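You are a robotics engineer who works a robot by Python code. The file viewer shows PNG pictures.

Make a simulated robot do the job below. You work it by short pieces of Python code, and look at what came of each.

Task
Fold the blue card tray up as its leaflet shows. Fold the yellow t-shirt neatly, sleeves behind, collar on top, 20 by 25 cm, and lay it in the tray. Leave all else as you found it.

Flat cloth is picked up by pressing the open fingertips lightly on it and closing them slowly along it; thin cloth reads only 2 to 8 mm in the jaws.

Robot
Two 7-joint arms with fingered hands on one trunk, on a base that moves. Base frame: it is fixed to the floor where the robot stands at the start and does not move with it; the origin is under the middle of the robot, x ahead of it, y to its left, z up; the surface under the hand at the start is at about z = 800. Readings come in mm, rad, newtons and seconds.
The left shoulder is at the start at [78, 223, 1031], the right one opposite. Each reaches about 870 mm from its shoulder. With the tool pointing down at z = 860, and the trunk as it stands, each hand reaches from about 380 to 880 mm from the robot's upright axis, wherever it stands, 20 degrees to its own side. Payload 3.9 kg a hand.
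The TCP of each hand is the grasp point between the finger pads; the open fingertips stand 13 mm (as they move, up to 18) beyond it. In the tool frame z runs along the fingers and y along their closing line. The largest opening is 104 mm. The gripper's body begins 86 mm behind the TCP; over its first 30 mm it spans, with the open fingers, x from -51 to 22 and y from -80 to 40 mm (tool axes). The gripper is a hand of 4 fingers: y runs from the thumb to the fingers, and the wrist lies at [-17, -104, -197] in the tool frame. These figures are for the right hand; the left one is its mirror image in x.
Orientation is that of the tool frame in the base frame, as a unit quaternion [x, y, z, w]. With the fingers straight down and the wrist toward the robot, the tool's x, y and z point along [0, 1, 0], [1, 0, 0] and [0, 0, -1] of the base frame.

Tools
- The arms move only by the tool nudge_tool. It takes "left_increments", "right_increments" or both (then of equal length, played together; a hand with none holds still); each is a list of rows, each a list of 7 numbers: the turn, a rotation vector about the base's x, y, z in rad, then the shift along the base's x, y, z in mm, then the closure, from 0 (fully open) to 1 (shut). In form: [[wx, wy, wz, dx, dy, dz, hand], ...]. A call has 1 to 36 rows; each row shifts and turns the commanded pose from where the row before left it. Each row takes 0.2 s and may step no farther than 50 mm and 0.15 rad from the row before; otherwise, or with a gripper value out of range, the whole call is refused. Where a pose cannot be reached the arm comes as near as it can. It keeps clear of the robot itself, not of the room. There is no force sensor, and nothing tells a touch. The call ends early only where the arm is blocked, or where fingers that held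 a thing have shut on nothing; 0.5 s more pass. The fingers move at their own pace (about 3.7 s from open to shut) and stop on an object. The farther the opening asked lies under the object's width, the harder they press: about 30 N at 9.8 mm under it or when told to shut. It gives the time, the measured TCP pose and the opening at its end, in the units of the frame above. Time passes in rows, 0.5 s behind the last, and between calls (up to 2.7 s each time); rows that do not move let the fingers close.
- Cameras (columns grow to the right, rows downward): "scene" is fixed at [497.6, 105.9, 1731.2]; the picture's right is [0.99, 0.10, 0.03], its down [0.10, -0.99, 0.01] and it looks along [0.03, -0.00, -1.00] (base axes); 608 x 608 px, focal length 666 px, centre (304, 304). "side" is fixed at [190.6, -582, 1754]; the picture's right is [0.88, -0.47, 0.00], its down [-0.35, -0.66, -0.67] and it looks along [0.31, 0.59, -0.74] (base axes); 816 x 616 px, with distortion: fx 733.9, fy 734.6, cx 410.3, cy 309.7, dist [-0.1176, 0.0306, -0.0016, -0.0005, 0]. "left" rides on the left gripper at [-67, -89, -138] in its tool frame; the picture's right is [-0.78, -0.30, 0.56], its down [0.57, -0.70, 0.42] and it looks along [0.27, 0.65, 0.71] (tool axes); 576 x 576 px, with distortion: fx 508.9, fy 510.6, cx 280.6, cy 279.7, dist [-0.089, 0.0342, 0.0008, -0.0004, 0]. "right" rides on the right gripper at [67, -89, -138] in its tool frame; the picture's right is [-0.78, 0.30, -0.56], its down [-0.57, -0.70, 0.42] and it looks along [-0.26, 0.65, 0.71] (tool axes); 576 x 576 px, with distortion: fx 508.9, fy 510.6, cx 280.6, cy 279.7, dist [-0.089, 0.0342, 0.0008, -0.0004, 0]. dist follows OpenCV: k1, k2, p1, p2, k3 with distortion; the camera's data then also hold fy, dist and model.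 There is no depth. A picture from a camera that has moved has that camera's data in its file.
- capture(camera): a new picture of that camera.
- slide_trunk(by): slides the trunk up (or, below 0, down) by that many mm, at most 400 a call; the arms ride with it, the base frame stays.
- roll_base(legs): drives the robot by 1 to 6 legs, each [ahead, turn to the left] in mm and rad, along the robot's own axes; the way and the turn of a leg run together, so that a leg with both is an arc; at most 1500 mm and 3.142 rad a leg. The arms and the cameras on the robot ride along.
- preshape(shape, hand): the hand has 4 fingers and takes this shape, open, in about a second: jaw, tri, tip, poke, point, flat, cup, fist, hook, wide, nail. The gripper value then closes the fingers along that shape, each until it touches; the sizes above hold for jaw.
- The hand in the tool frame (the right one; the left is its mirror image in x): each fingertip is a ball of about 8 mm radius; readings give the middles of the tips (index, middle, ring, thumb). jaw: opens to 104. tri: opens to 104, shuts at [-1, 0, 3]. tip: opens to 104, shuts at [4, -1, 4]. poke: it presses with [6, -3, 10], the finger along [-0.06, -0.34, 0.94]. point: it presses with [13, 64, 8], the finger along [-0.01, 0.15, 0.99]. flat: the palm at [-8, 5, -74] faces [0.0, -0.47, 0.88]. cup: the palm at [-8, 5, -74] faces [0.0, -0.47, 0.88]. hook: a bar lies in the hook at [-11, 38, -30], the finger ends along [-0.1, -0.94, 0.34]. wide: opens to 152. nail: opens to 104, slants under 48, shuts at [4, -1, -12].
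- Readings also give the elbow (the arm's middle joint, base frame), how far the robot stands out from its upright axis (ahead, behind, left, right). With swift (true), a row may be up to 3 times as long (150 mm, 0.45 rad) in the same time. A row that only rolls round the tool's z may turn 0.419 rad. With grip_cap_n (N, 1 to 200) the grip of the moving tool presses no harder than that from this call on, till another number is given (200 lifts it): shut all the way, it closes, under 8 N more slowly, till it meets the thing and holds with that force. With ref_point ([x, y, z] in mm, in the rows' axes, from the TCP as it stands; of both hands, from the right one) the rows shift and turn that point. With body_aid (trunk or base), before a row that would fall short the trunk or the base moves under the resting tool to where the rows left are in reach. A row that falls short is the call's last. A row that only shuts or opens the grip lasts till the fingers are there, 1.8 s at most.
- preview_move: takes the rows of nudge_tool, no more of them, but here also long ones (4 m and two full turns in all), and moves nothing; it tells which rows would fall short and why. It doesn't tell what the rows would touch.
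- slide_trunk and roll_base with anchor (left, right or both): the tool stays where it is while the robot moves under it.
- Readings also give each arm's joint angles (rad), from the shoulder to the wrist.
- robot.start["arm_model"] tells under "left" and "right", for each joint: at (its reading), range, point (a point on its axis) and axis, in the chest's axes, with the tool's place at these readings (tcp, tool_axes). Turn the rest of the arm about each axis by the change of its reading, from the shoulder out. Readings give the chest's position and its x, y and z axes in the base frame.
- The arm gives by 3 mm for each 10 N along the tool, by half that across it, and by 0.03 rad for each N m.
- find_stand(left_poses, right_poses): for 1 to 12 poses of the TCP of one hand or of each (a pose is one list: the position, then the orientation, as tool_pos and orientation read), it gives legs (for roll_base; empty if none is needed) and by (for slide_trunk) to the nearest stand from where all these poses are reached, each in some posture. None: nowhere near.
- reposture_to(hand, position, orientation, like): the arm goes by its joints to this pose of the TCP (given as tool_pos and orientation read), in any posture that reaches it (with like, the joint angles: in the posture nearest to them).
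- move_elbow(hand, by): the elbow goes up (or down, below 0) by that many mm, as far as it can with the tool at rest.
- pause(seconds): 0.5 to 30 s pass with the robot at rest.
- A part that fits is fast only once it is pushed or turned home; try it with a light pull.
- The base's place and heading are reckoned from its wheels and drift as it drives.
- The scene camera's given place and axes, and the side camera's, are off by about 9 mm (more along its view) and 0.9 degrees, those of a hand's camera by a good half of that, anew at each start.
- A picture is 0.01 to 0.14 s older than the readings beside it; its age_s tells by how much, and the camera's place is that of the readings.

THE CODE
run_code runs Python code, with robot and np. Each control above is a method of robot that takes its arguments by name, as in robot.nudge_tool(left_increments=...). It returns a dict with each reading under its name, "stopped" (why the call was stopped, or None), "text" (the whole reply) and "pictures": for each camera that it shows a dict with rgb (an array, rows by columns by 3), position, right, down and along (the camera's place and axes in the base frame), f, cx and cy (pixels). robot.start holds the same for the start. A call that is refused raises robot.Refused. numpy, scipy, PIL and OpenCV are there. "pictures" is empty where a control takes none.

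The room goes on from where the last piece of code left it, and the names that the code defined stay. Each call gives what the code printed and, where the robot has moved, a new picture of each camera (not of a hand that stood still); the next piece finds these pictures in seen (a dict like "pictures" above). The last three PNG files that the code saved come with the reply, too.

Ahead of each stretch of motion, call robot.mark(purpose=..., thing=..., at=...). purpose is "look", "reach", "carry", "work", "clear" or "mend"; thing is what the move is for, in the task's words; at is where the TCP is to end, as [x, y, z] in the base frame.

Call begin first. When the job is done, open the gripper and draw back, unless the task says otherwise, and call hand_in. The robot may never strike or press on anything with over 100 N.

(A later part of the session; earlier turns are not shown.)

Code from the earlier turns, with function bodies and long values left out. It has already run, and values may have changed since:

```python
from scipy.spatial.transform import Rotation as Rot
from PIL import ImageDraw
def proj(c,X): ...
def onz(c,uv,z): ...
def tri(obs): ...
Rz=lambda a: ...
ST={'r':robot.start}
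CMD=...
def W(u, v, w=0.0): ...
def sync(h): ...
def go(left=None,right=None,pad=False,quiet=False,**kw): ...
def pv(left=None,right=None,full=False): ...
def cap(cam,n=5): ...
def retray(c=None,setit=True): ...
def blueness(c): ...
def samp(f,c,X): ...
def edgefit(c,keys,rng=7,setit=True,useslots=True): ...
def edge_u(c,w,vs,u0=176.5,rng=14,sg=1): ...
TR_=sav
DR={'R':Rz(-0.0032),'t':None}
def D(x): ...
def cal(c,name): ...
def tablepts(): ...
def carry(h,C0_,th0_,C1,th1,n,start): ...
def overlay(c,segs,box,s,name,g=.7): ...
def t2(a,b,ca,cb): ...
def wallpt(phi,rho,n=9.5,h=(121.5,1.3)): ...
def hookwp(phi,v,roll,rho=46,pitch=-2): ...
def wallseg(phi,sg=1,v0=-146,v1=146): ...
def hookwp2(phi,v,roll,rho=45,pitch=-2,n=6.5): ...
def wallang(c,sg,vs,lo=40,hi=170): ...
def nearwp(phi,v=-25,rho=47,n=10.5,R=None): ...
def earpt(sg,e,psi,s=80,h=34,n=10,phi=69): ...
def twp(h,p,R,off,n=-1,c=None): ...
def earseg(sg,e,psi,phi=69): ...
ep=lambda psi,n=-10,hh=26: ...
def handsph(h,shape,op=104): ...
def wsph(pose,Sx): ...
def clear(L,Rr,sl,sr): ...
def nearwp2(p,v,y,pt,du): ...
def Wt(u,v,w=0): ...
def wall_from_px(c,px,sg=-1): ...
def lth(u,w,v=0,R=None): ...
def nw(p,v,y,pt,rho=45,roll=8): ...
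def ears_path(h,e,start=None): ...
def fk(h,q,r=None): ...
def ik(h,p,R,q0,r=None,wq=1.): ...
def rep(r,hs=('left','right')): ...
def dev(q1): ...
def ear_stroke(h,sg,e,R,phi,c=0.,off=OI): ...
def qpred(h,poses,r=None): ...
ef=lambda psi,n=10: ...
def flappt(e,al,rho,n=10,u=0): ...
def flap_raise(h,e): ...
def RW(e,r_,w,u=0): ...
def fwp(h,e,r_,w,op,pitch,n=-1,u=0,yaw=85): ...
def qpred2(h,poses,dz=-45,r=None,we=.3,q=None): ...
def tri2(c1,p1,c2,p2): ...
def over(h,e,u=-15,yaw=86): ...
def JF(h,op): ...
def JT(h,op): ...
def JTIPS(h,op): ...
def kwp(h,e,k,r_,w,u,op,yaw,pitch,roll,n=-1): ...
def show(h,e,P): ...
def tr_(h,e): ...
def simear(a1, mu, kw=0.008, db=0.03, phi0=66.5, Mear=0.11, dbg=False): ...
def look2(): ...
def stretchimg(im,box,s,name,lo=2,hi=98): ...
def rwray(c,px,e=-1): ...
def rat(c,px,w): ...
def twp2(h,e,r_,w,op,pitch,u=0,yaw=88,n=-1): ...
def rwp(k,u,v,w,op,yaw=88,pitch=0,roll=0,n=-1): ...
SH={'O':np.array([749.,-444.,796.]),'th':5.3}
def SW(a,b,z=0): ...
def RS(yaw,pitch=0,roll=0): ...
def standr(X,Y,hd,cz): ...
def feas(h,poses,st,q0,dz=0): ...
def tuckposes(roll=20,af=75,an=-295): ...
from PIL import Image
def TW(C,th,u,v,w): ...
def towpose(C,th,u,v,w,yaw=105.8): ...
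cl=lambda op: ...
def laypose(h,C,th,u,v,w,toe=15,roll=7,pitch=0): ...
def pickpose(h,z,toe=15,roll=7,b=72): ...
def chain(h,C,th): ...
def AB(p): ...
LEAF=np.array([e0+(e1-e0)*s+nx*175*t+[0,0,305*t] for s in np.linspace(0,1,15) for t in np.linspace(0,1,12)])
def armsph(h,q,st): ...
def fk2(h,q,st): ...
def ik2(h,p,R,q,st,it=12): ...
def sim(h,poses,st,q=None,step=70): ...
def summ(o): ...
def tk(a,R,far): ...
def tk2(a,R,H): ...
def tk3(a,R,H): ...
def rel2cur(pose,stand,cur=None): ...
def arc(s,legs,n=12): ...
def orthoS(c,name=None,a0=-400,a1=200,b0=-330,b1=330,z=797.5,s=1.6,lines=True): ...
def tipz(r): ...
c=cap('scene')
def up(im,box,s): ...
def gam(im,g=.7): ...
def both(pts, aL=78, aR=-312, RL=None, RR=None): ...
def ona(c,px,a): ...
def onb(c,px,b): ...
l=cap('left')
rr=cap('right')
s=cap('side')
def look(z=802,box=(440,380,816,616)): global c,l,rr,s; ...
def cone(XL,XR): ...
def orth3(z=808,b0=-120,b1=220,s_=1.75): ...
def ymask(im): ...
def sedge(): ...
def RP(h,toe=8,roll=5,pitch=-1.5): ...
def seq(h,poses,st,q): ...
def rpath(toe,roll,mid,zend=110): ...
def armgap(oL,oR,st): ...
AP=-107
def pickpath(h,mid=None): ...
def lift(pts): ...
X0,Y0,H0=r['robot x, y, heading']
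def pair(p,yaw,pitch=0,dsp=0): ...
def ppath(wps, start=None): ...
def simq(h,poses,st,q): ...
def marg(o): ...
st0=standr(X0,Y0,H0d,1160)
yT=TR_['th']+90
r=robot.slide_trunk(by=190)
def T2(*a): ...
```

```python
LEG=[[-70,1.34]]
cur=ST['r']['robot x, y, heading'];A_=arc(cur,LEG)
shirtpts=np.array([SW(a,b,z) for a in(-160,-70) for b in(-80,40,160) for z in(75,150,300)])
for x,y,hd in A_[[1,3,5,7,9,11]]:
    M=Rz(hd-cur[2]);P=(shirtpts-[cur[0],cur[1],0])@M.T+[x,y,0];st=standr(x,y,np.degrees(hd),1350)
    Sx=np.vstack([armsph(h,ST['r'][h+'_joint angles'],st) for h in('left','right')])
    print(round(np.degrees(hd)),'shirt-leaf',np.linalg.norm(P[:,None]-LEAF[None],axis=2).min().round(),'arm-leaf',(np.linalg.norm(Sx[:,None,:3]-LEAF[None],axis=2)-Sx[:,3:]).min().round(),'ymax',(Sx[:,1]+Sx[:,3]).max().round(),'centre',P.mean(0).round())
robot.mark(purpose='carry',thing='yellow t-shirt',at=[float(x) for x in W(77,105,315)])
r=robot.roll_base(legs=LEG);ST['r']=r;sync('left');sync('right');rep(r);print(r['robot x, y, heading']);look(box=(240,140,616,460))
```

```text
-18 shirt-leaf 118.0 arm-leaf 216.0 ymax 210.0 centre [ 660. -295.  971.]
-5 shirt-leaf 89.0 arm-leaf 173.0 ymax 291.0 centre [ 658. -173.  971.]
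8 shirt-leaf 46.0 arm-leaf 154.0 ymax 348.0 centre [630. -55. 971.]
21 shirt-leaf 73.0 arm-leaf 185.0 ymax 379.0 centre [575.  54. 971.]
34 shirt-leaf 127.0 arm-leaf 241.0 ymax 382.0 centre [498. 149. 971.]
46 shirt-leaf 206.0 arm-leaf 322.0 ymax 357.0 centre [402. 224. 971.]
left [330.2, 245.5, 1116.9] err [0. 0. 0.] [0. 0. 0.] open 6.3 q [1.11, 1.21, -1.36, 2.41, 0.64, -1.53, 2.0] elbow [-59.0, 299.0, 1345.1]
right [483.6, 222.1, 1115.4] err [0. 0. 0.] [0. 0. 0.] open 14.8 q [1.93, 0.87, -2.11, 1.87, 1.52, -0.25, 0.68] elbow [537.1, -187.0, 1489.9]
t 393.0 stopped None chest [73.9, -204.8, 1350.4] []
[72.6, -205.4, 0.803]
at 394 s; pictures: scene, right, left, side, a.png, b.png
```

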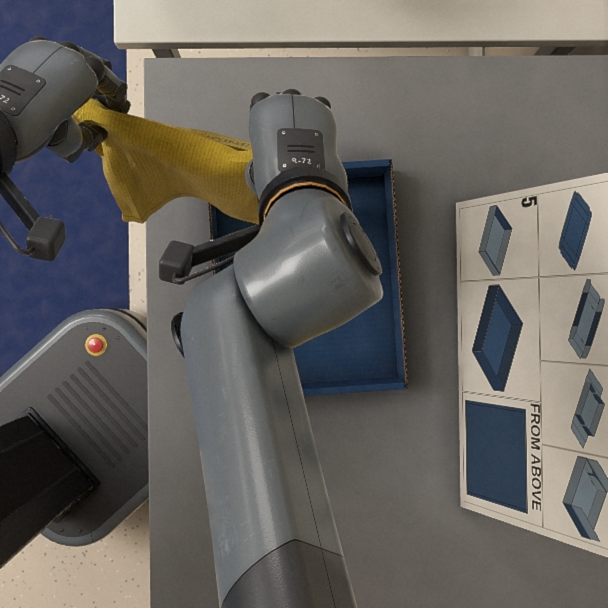

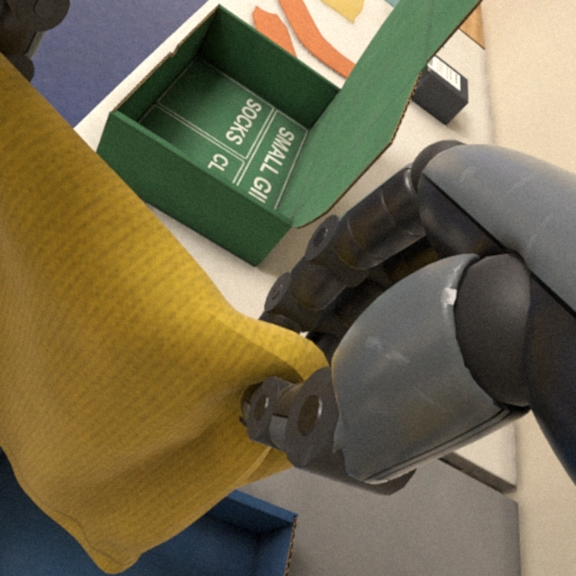

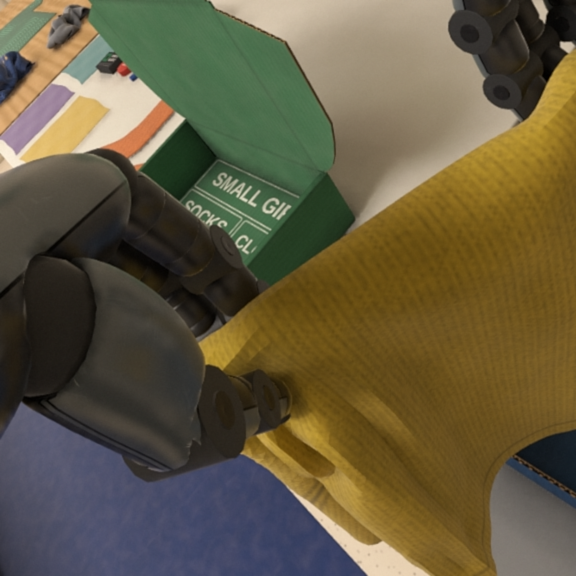

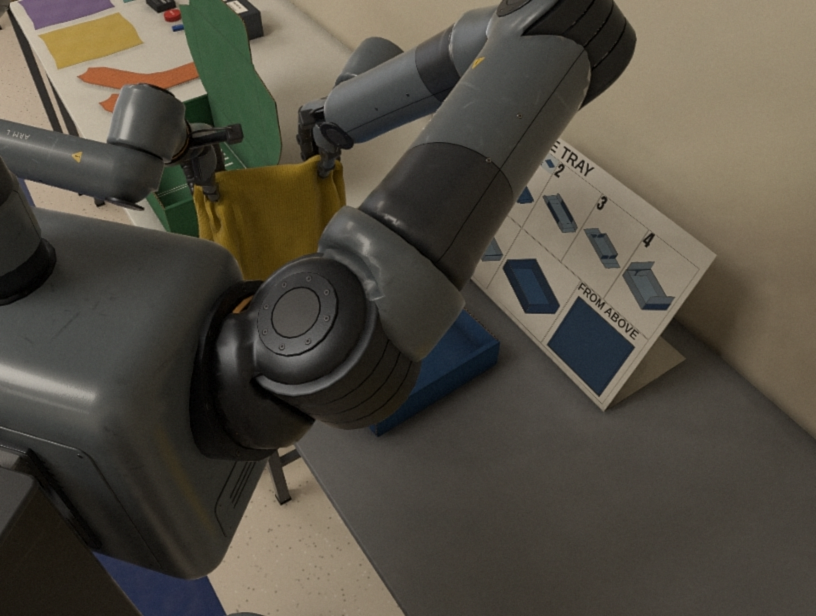

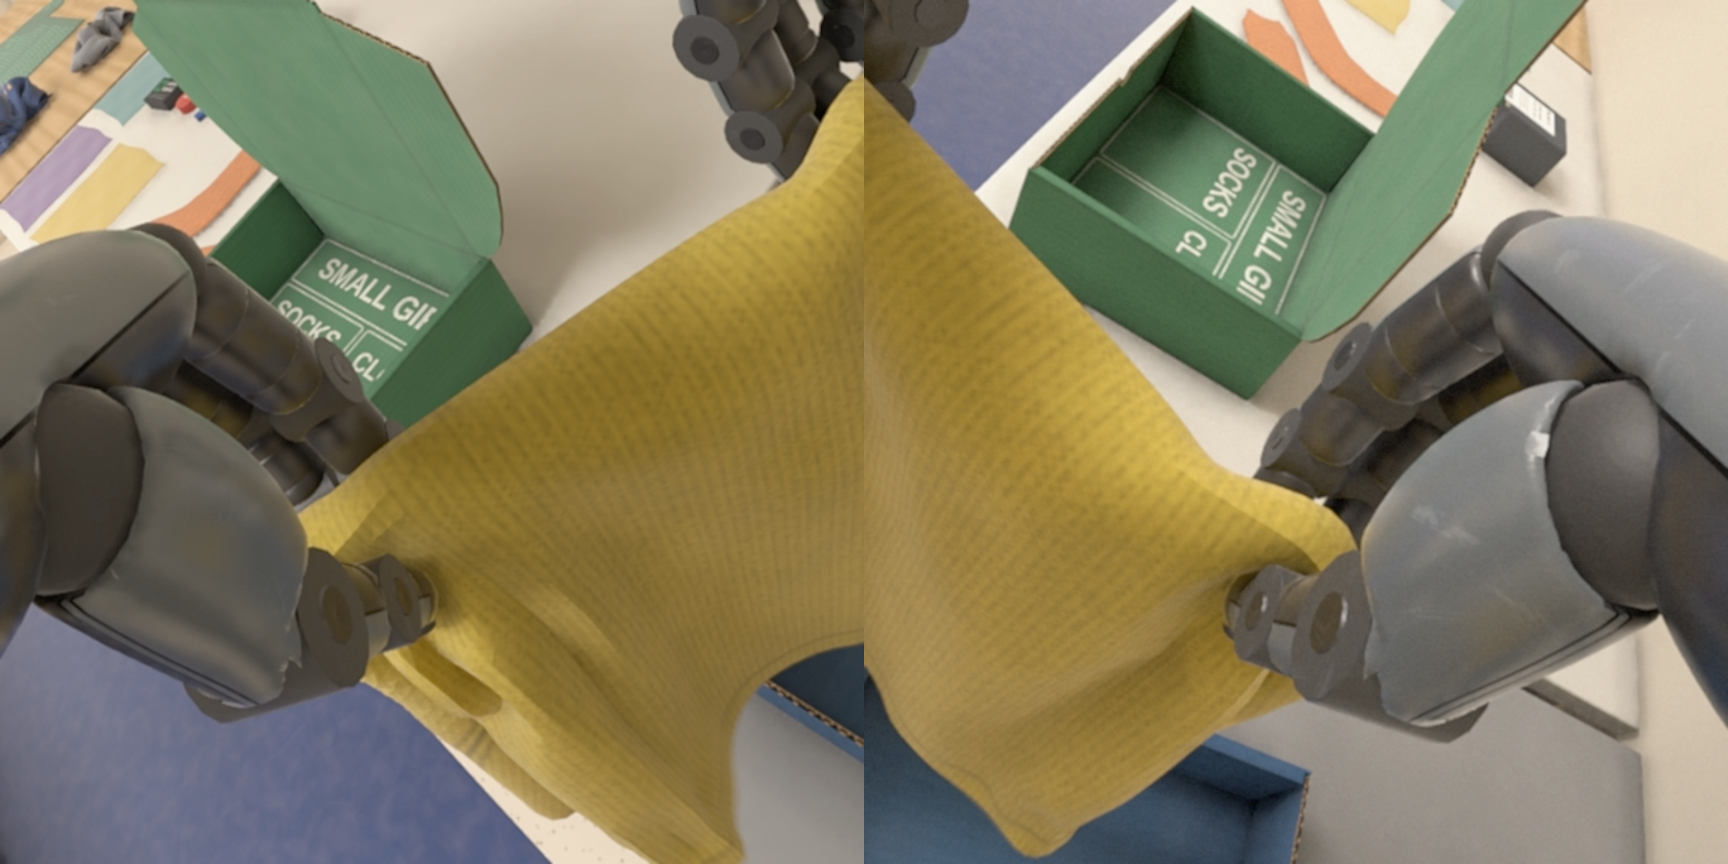

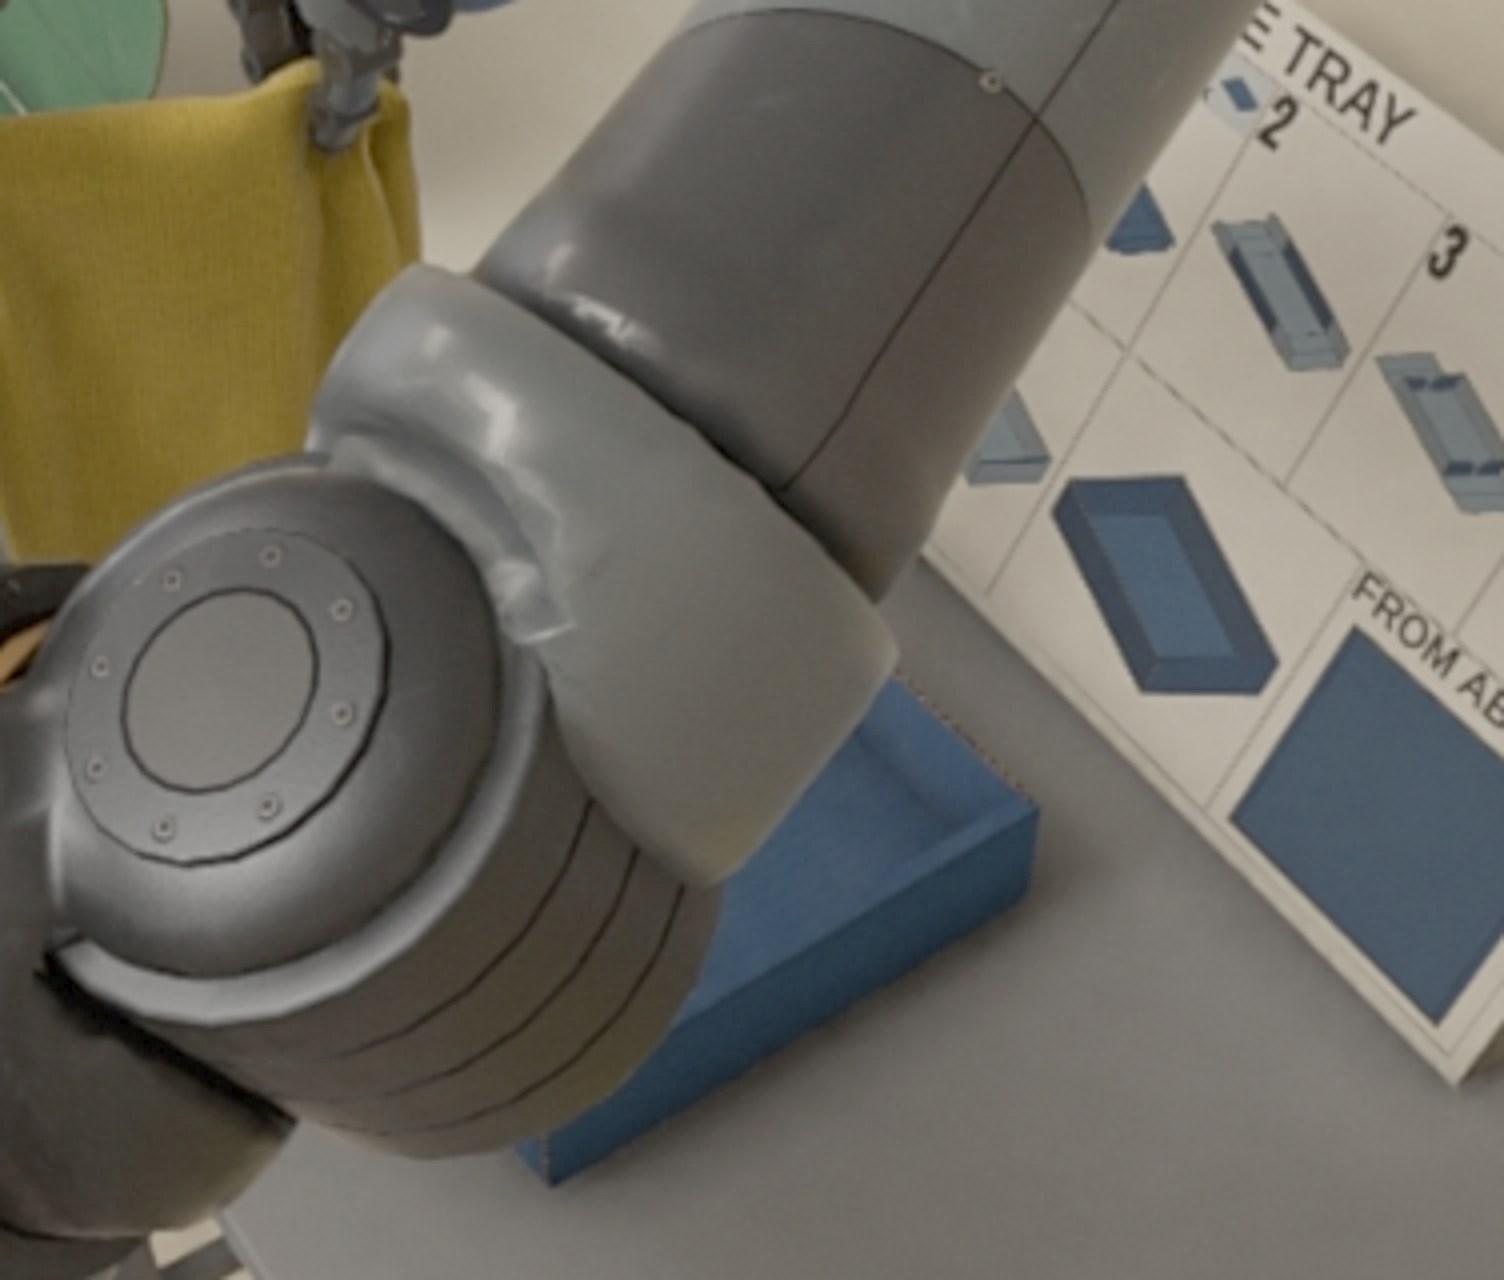

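```python
def UV(p): return (np.asarray(p,float)-TR_['C'])@Rz(np.radians(TR_['th']))
print('right cam corner',UV(onz(rr,[(297,514),(237,490),(288,570)],857.4)).round(1).tolist())
print('left cam near wall',UV(onz(l,[(515,457),(575,494)],857.4)).round(1).tolist())
print('scene corner',UV(onz(c,[(390.5,158.8),(407,388)],857.4)).round(1).tolist())
for h,k,px in(('right',rr,(177,262)),('left',l,(46,238))):
    R=CMD[h][1];pb=CMD[h][0]+R@np.array([67 if h=='right' else -67,-89,-138.])
    pb=k['position']-12*k['along'];print(h,'cam body told',pb.round(1),'seen',onz(c,[px],pb[2]).round(1),'proj',proj(c,pb).round(1))
segs=[]
for h in('left','right'):
    R=Rot.from_quat(r[h+'_orientation']).as_matrix();T=np.array(r[h+'_tool_pos'])+np.array(r[h+'_fingertips'])@R.T
    print(h,proj(c,T).round(1).tolist(),proj(s,T).round(1).tolist())
I=Image.fromarray(gam(up(c['rgb'],(0,30,420,330),4)));Dr=ImageDraw.Draw(I)
J=Image.fromarray(gam(up(s['rgb'],(150,90,400,290),6),.6));Dj=ImageDraw.Draw(J)
for h in('left','right'):
    R=Rot.from_quat(r[h+'_orientation']).as_matrix();T=np.array(r[h+'_tool_pos'])+np.array(r[h+'_fingertips'])@R.T
    T=np.vstack([T,(l if h=='left' else rr)['position']])
    for u,v in proj(c,T): u=(u+.5)*4;v=(v+.5-30)*4;Dr.ellipse([u-5,v-5,u+5,v+5],outline=(255,0,0),width=2)
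    for u,v in proj(s,T): u=(u+.5-150)*6;v=(v+.5-90)*6;Dj.ellipse([u-5,v-5,u+5,v+5],outline=(255,0,0),width=2)
I.save('a.png');J.save('b.png')
```

```text
right cam corner [[128.0, 133.8, 60.0], [70.0, 135.3, 60.0], [128.3, 89.7, 60.0]]
left cam near wall [[-113.2, 111.6, 60.0], [-113.0, 68.1, 60.0]]
scene corner [[119.2, 149.2, 60.0], [120.4, -149.5, 60.0]]
right cam body told [ 433.8  123.7 1263.7] seen [[ 420.3  127.3 1263.7]] proj [196.3 268.8]
left cam body told [ 349.5  127.9 1266.1] seen [[ 331.4  136.2 1266.1]] proj [ 71.8 252.4]
left [[130.2, 126.2], [112.1, 117.9], [89.8, 112.8], [108.4, 141.0]] [[230.4, 187.6], [217.4, 190.2], [203.1, 192.8], [221.3, 197.0]]
right [[274.0, 158.9], [295.9, 158.2], [316.0, 164.4], [281.0, 186.2]] [[321.4, 166.9], [333.2, 163.4], [346.1, 160.7], [333.4, 174.4]]
at 394 s; pictures: a.png, b.png
```

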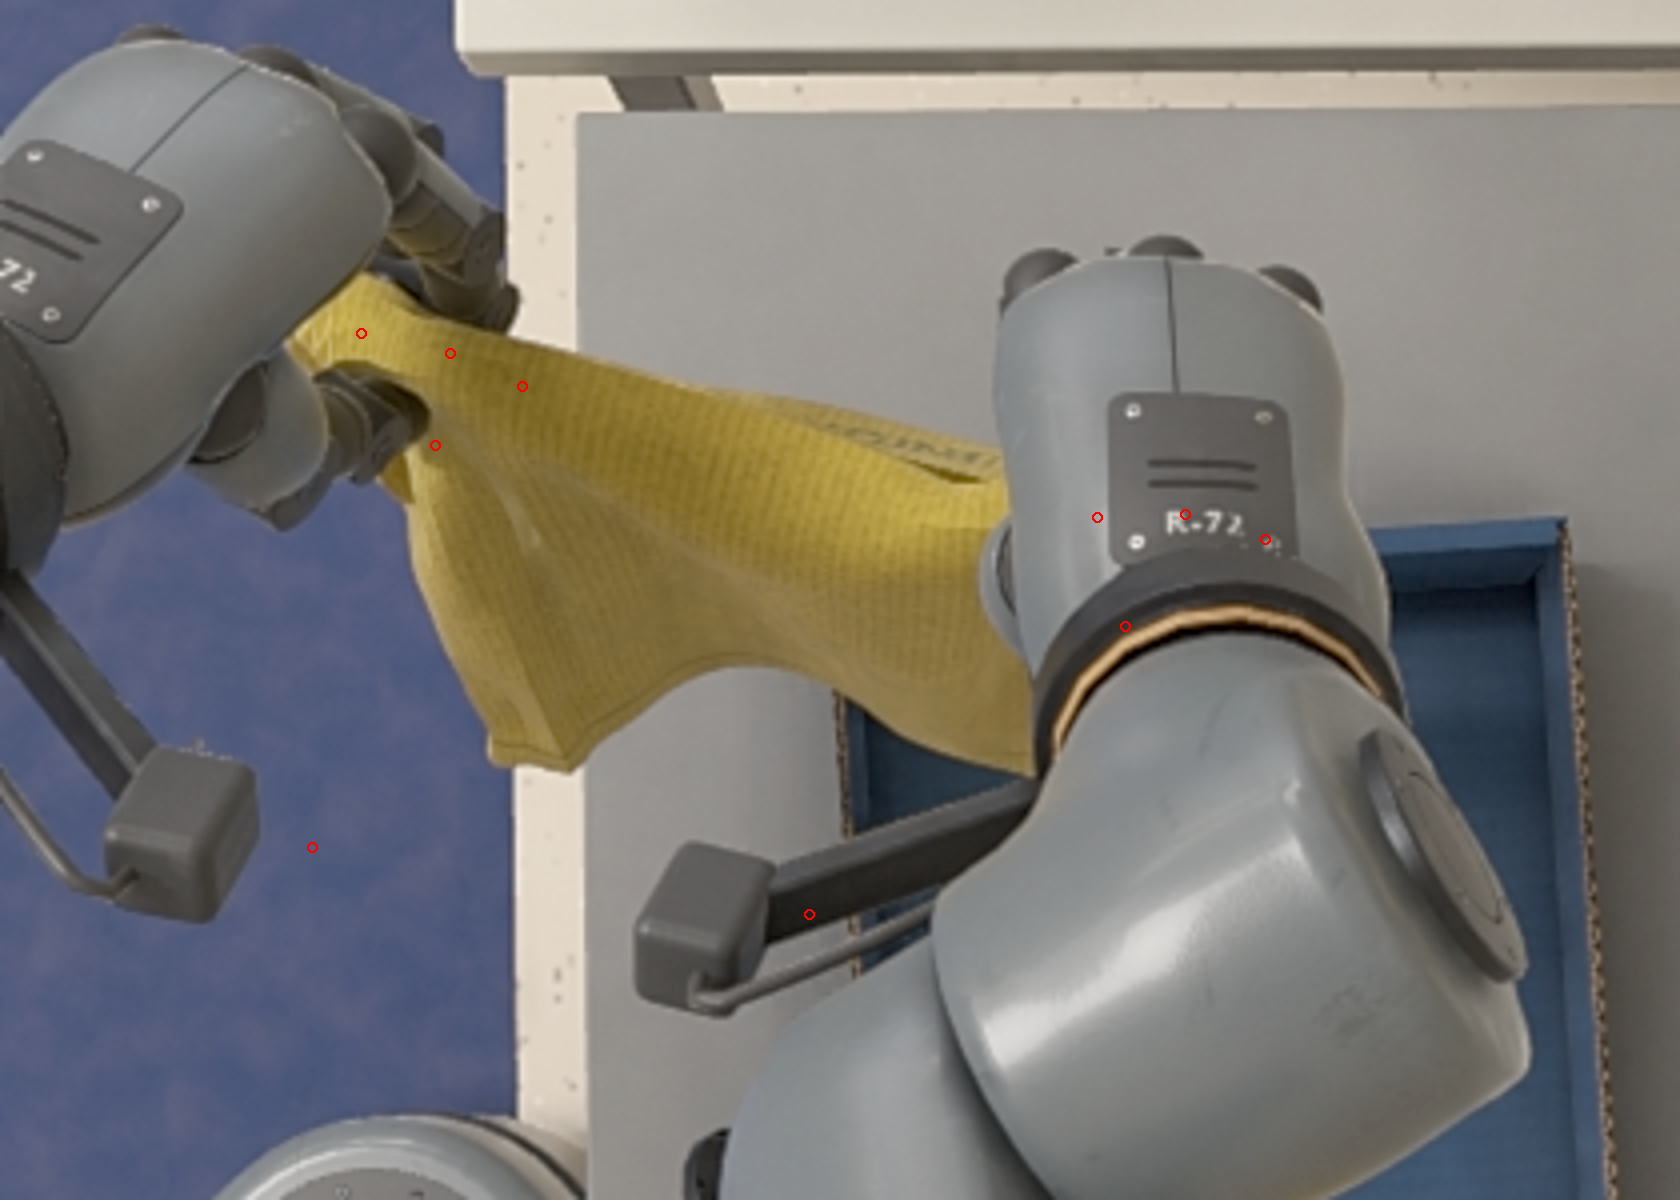

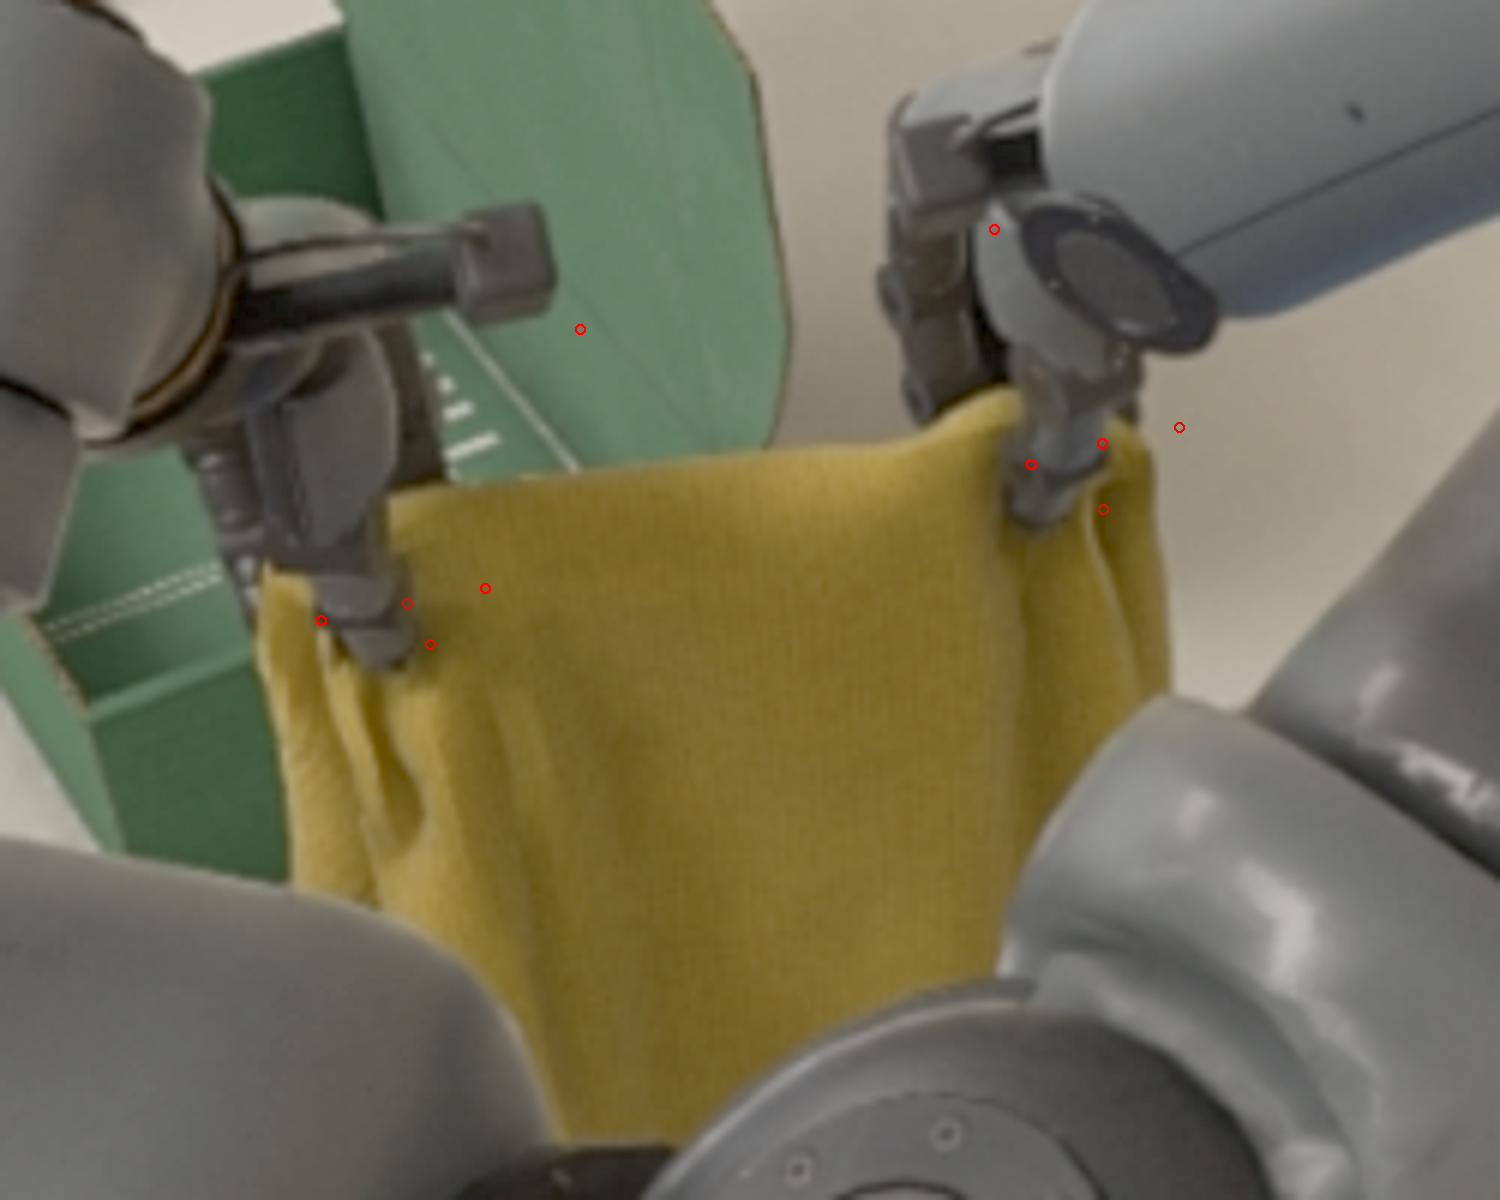

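```python
Rd=Rz(np.radians(-1.0));pc=W(120.5,149.5,0);pn=W(128,133.8,0)
td=pn-Rd@pc;td[2]=0
DR['R'],DR['t']=Rd@DR['R'],Rd@DR['t']+td
TR_['C']=Rd@TR_['C']+td;TR_['th']-=1.0;LEAF=LEAF@Rd.T+td
print(TR_,'left cam near wall',UV(onz(l,[(515,457),(575,494)],857.4)).round(1).tolist())
yT=TR_['th']+90
PC=(CMD['left'][0]+CMD['right'][0])/2;print('now',UV(PC).round())
P=ppath([(W(2,150,318),yT-6,0,3),(W(2,205,305),yT,0,2),(W(2,205,250),yT,0,2)])
LAY=[(2,155,232),(2,108,215),(2,66,190),(2,30,155),(2,-5,116),(2,-50,82),(2,-80,66),(2,-103,56)]
P3=ppath([(W(*x),yT,0,1) for x in LAY],{h:P[h][-1] for h in P})
pv(left=P['left']+P3['left'],right=P['right']+P3['right'])
oL=qpred('left',P['left']+P3['left']);oR=qpred('right',P['right']+P3['right']);print(armgap(oL,oR,ST['r']))
print([len(P[h]) for h in P],[len(P3[h]) for h in P3])
```

```text
{'C': array([525.32714585, 126.43841685, 797.4       ]), 'th': np.float64(7.463217916331937)} left cam near wall [[-120.3, 123.1, 60.0], [-119.3, 79.7, 60.0]]
now [-103.  122.  319.]
right hand would fall short: row 5, 6, 7 (row 5: the arm is stretched; short by 6.0 mm and 0.017 rad; another posture of the arm reaches the last pose; with body_aid the robot looks for a place from which the rows are in reach)
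left fingertips at the last pose, as now bent (base frame): [[473.0, 26.0, 850.0], [454.0, 27.0, 848.0], [434.0, 24.0, 849.0], [460.0, 6.0, 852.0]]
right fingertips at the last pose, as now bent (base frame): [[604.0, 45.0, 852.0], [622.0, 53.0, 850.0], [641.0, 55.0, 851.0], [619.0, 25.0, 853.0]]
left qmin [0.95, -0.02, -1.76, 1.32, 0.46, -1.69, 2.02, 0.0] 
     qmax [1.24, 1.09, -1.35, 2.28, 0.74, -1.51, 2.57, 0.0]
right qmin [1.03, 0.07, -1.95, 0.03, 1.59, -1.26, -1.6, 0.01] 
     qmax [1.74, 0.88, -0.8, 1.68, 2.86, -0.44, 0.2, 52.44]
[48, 49, 49, 49, 46, 43, 40, 49, 55, 60, 57, 52, 49, 48, 48, 50, 52, 53, 55, 57, 58]
[7, 7] [14, 14]
at 394 s; pictures: scene, side
```

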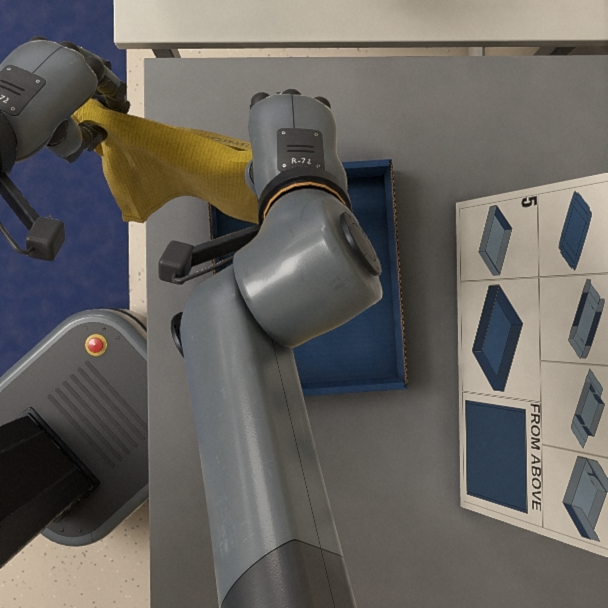

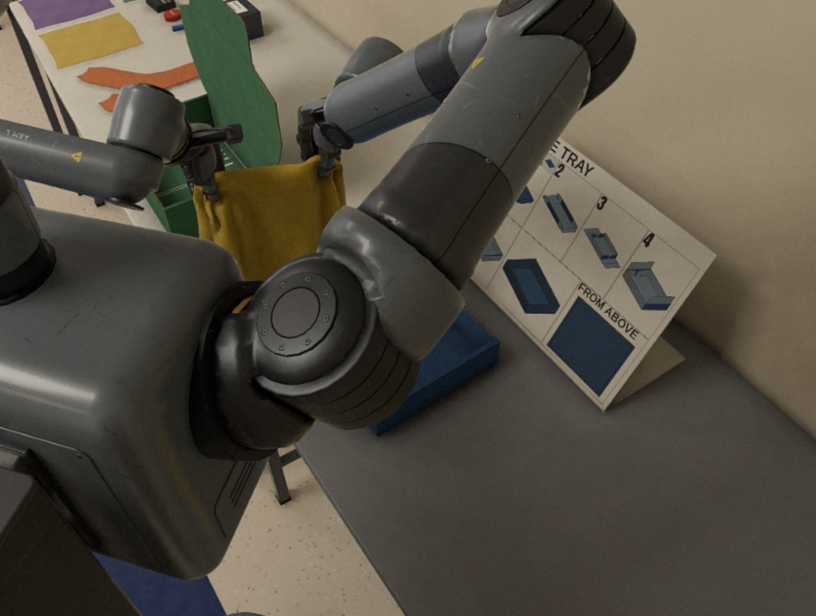

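```python
for pt in(-20,-28):
    P=ppath([(W(2,150,318),yT-6,pt*.6,3),(W(2,198,305),yT,pt,2),(W(2,198,252),yT,pt,2)])
    LAY=[(2,155,232,pt),(2,110,215,pt),(2,68,190,pt*.9),(2,33,157,pt*.8),(2,-2,120,pt*.6),(2,-42,90,pt*.4),(2,-75,70,pt*.2),(2,-103,56,0)]
    P3=ppath([(W(*x[:3]),yT,x[3],1) for x in LAY],{h:P[h][-1] for h in P})
    pv(left=P['left']+P3['left'],right=P['right']+P3['right'])
    oL=qpred('left',P['left']+P3['left']);oR=qpred('right',P['right']+P3['right']);print(armgap(oL,oR,ST['r']))
    print([len(P[h]) for h in P],[len(P3[h]) for h in P3])
```

```text
every row is in reach
left fingertips at the last pose, as now bent (base frame): [[473.0, 26.0, 850.0], [454.0, 27.0, 848.0], [434.0, 24.0, 849.0], [460.0, 6.0, 852.0]]
right fingertips at the last pose, as now bent (base frame): [[605.0, 45.0, 852.0], [622.0, 53.0, 850.0], [642.0, 54.0, 851.0], [619.0, 25.0, 853.0]]
left qmin [0.91, -0.02, -1.74, 1.31, 0.37, -1.9, 2.04, 0.0] 
     qmax [1.26, 1.06, -1.39, 2.29, 0.6, -1.62, 2.54, 0.0]
right qmin [0.87, 0.49, -1.9, 0.85, 1.75, -0.67, -1.08, 0.0] 
     qmax [1.76, 1.01, -1.16, 1.73, 2.2, -0.32, 0.27, 0.02]
[48, 49, 49, 49, 49, 49, 49, 49, 49, 49, 49, 49, 49, 49, 49, 49, 49, 49, 49, 49]
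[7, 7] [13, 13]
every row is in reach
left fingertips at the last pose, as now bent (base frame): [[473.0, 26.0, 850.0], [454.0, 27.0, 848.0], [434.0, 24.0, 849.0], [460.0, 6.0, 852.0]]
right fingertips at the last pose, as now bent (base frame): [[605.0, 45.0, 852.0], [622.0, 53.0, 850.0], [642.0, 54.0, 851.0], [619.0, 25.0, 853.0]]
left qmin [0.89, -0.02, -1.74, 1.3, 0.3, -1.97, 2.05, 0.0] 
     qmax [1.28, 1.05, -1.41, 2.29, 0.57, -1.64, 2.52, 0.0]
right qmin [0.79, 0.51, -1.94, 0.91, 1.71, -0.63, -1.21, 0.0] 
     qmax [1.77, 1.01, -1.01, 1.75, 2.24, -0.27, 0.31, 0.02]
[48, 49, 49, 49, 49, 49, 49, 49, 49, 49, 49, 49, 49, 49, 49, 49, 49, 49, 49, 49]
[7, 7] [13, 13]
at 394 s; pictures: scene, side
```

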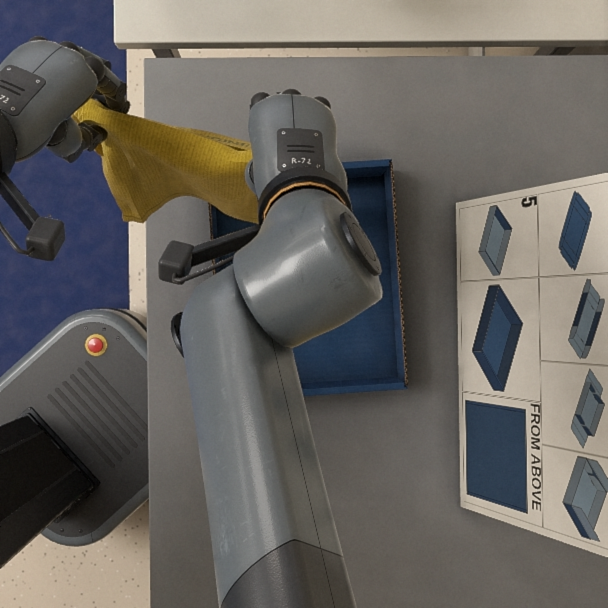

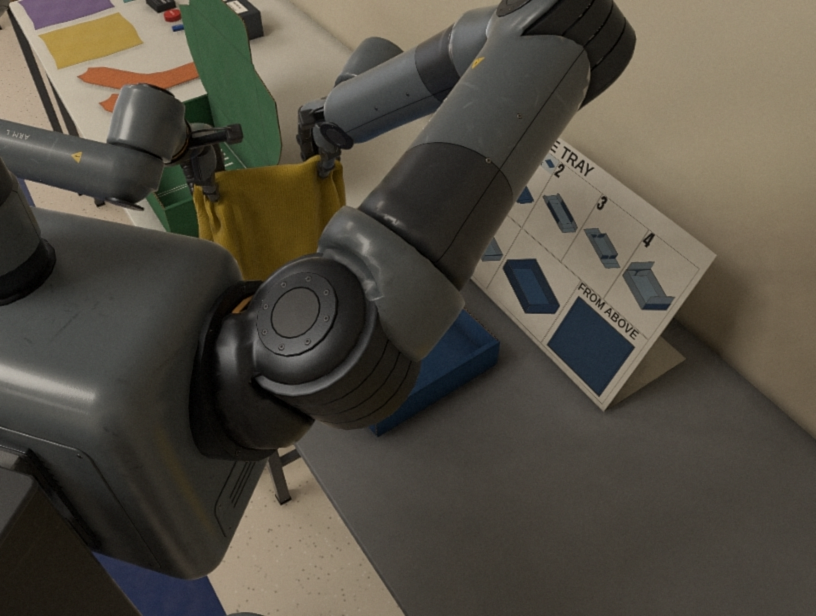

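```python
pt=-20
P=ppath([(W(-8,155,318),yT-6,pt*.6,3),(W(2,198,300),yT,pt,2)])
robot.mark(purpose='carry',thing='yellow t-shirt',at=[float(x) for x in P['right'][-1][0]])
r=go(left=P['left'],right=P['right'])
def look2(box=(170,40,450,430),sbox=(200,130,520,450)):
    global l,rr,s,c
    l=cap('left');rr=cap('right');s=cap('side');c=cap('scene')
    Image.fromarray(gam(np.hstack([up(l['rgb'],(0,0,576,576),1.5),up(rr['rgb'],(0,0,576,576),1.5)]))).save('a.png')
    A=gam(up(c['rgb'],box,3));B=gam(up(s['rgb'],sbox,3),.6);H=max(len(A),len(B))
    Image.fromarray(np.hstack([np.pad(x,((0,H-len(x)),(0,0),(0,0))) for x in(A,B)])).save('b.png')
look2(box=(150,0,450,420))
```

```text
left [425.0, 313.8, 1096.5] err [ 0.3  0.8 -0.9] [-0.001 -0.     0.001] open 6.1 q [1.24, 0.75, -1.54, 1.86, 0.44, -1.79, 2.15] elbow [71.9, 281.0, 1310.1]
right [578.3, 333.5, 1097.9] err [-0.1  0.4  0.5] [ 0.    -0.    -0.003] open 14.6 q [1.3, 0.58, -1.2, 0.98, 2.15, -0.66, -0.85] elbow [536.0, -140.0, 1317.1]
t 396.2 stopped None chest [73.2, -204.8, 1350.4] []
at 397 s; pictures: scene, right, left, side, a.png, b.png
```

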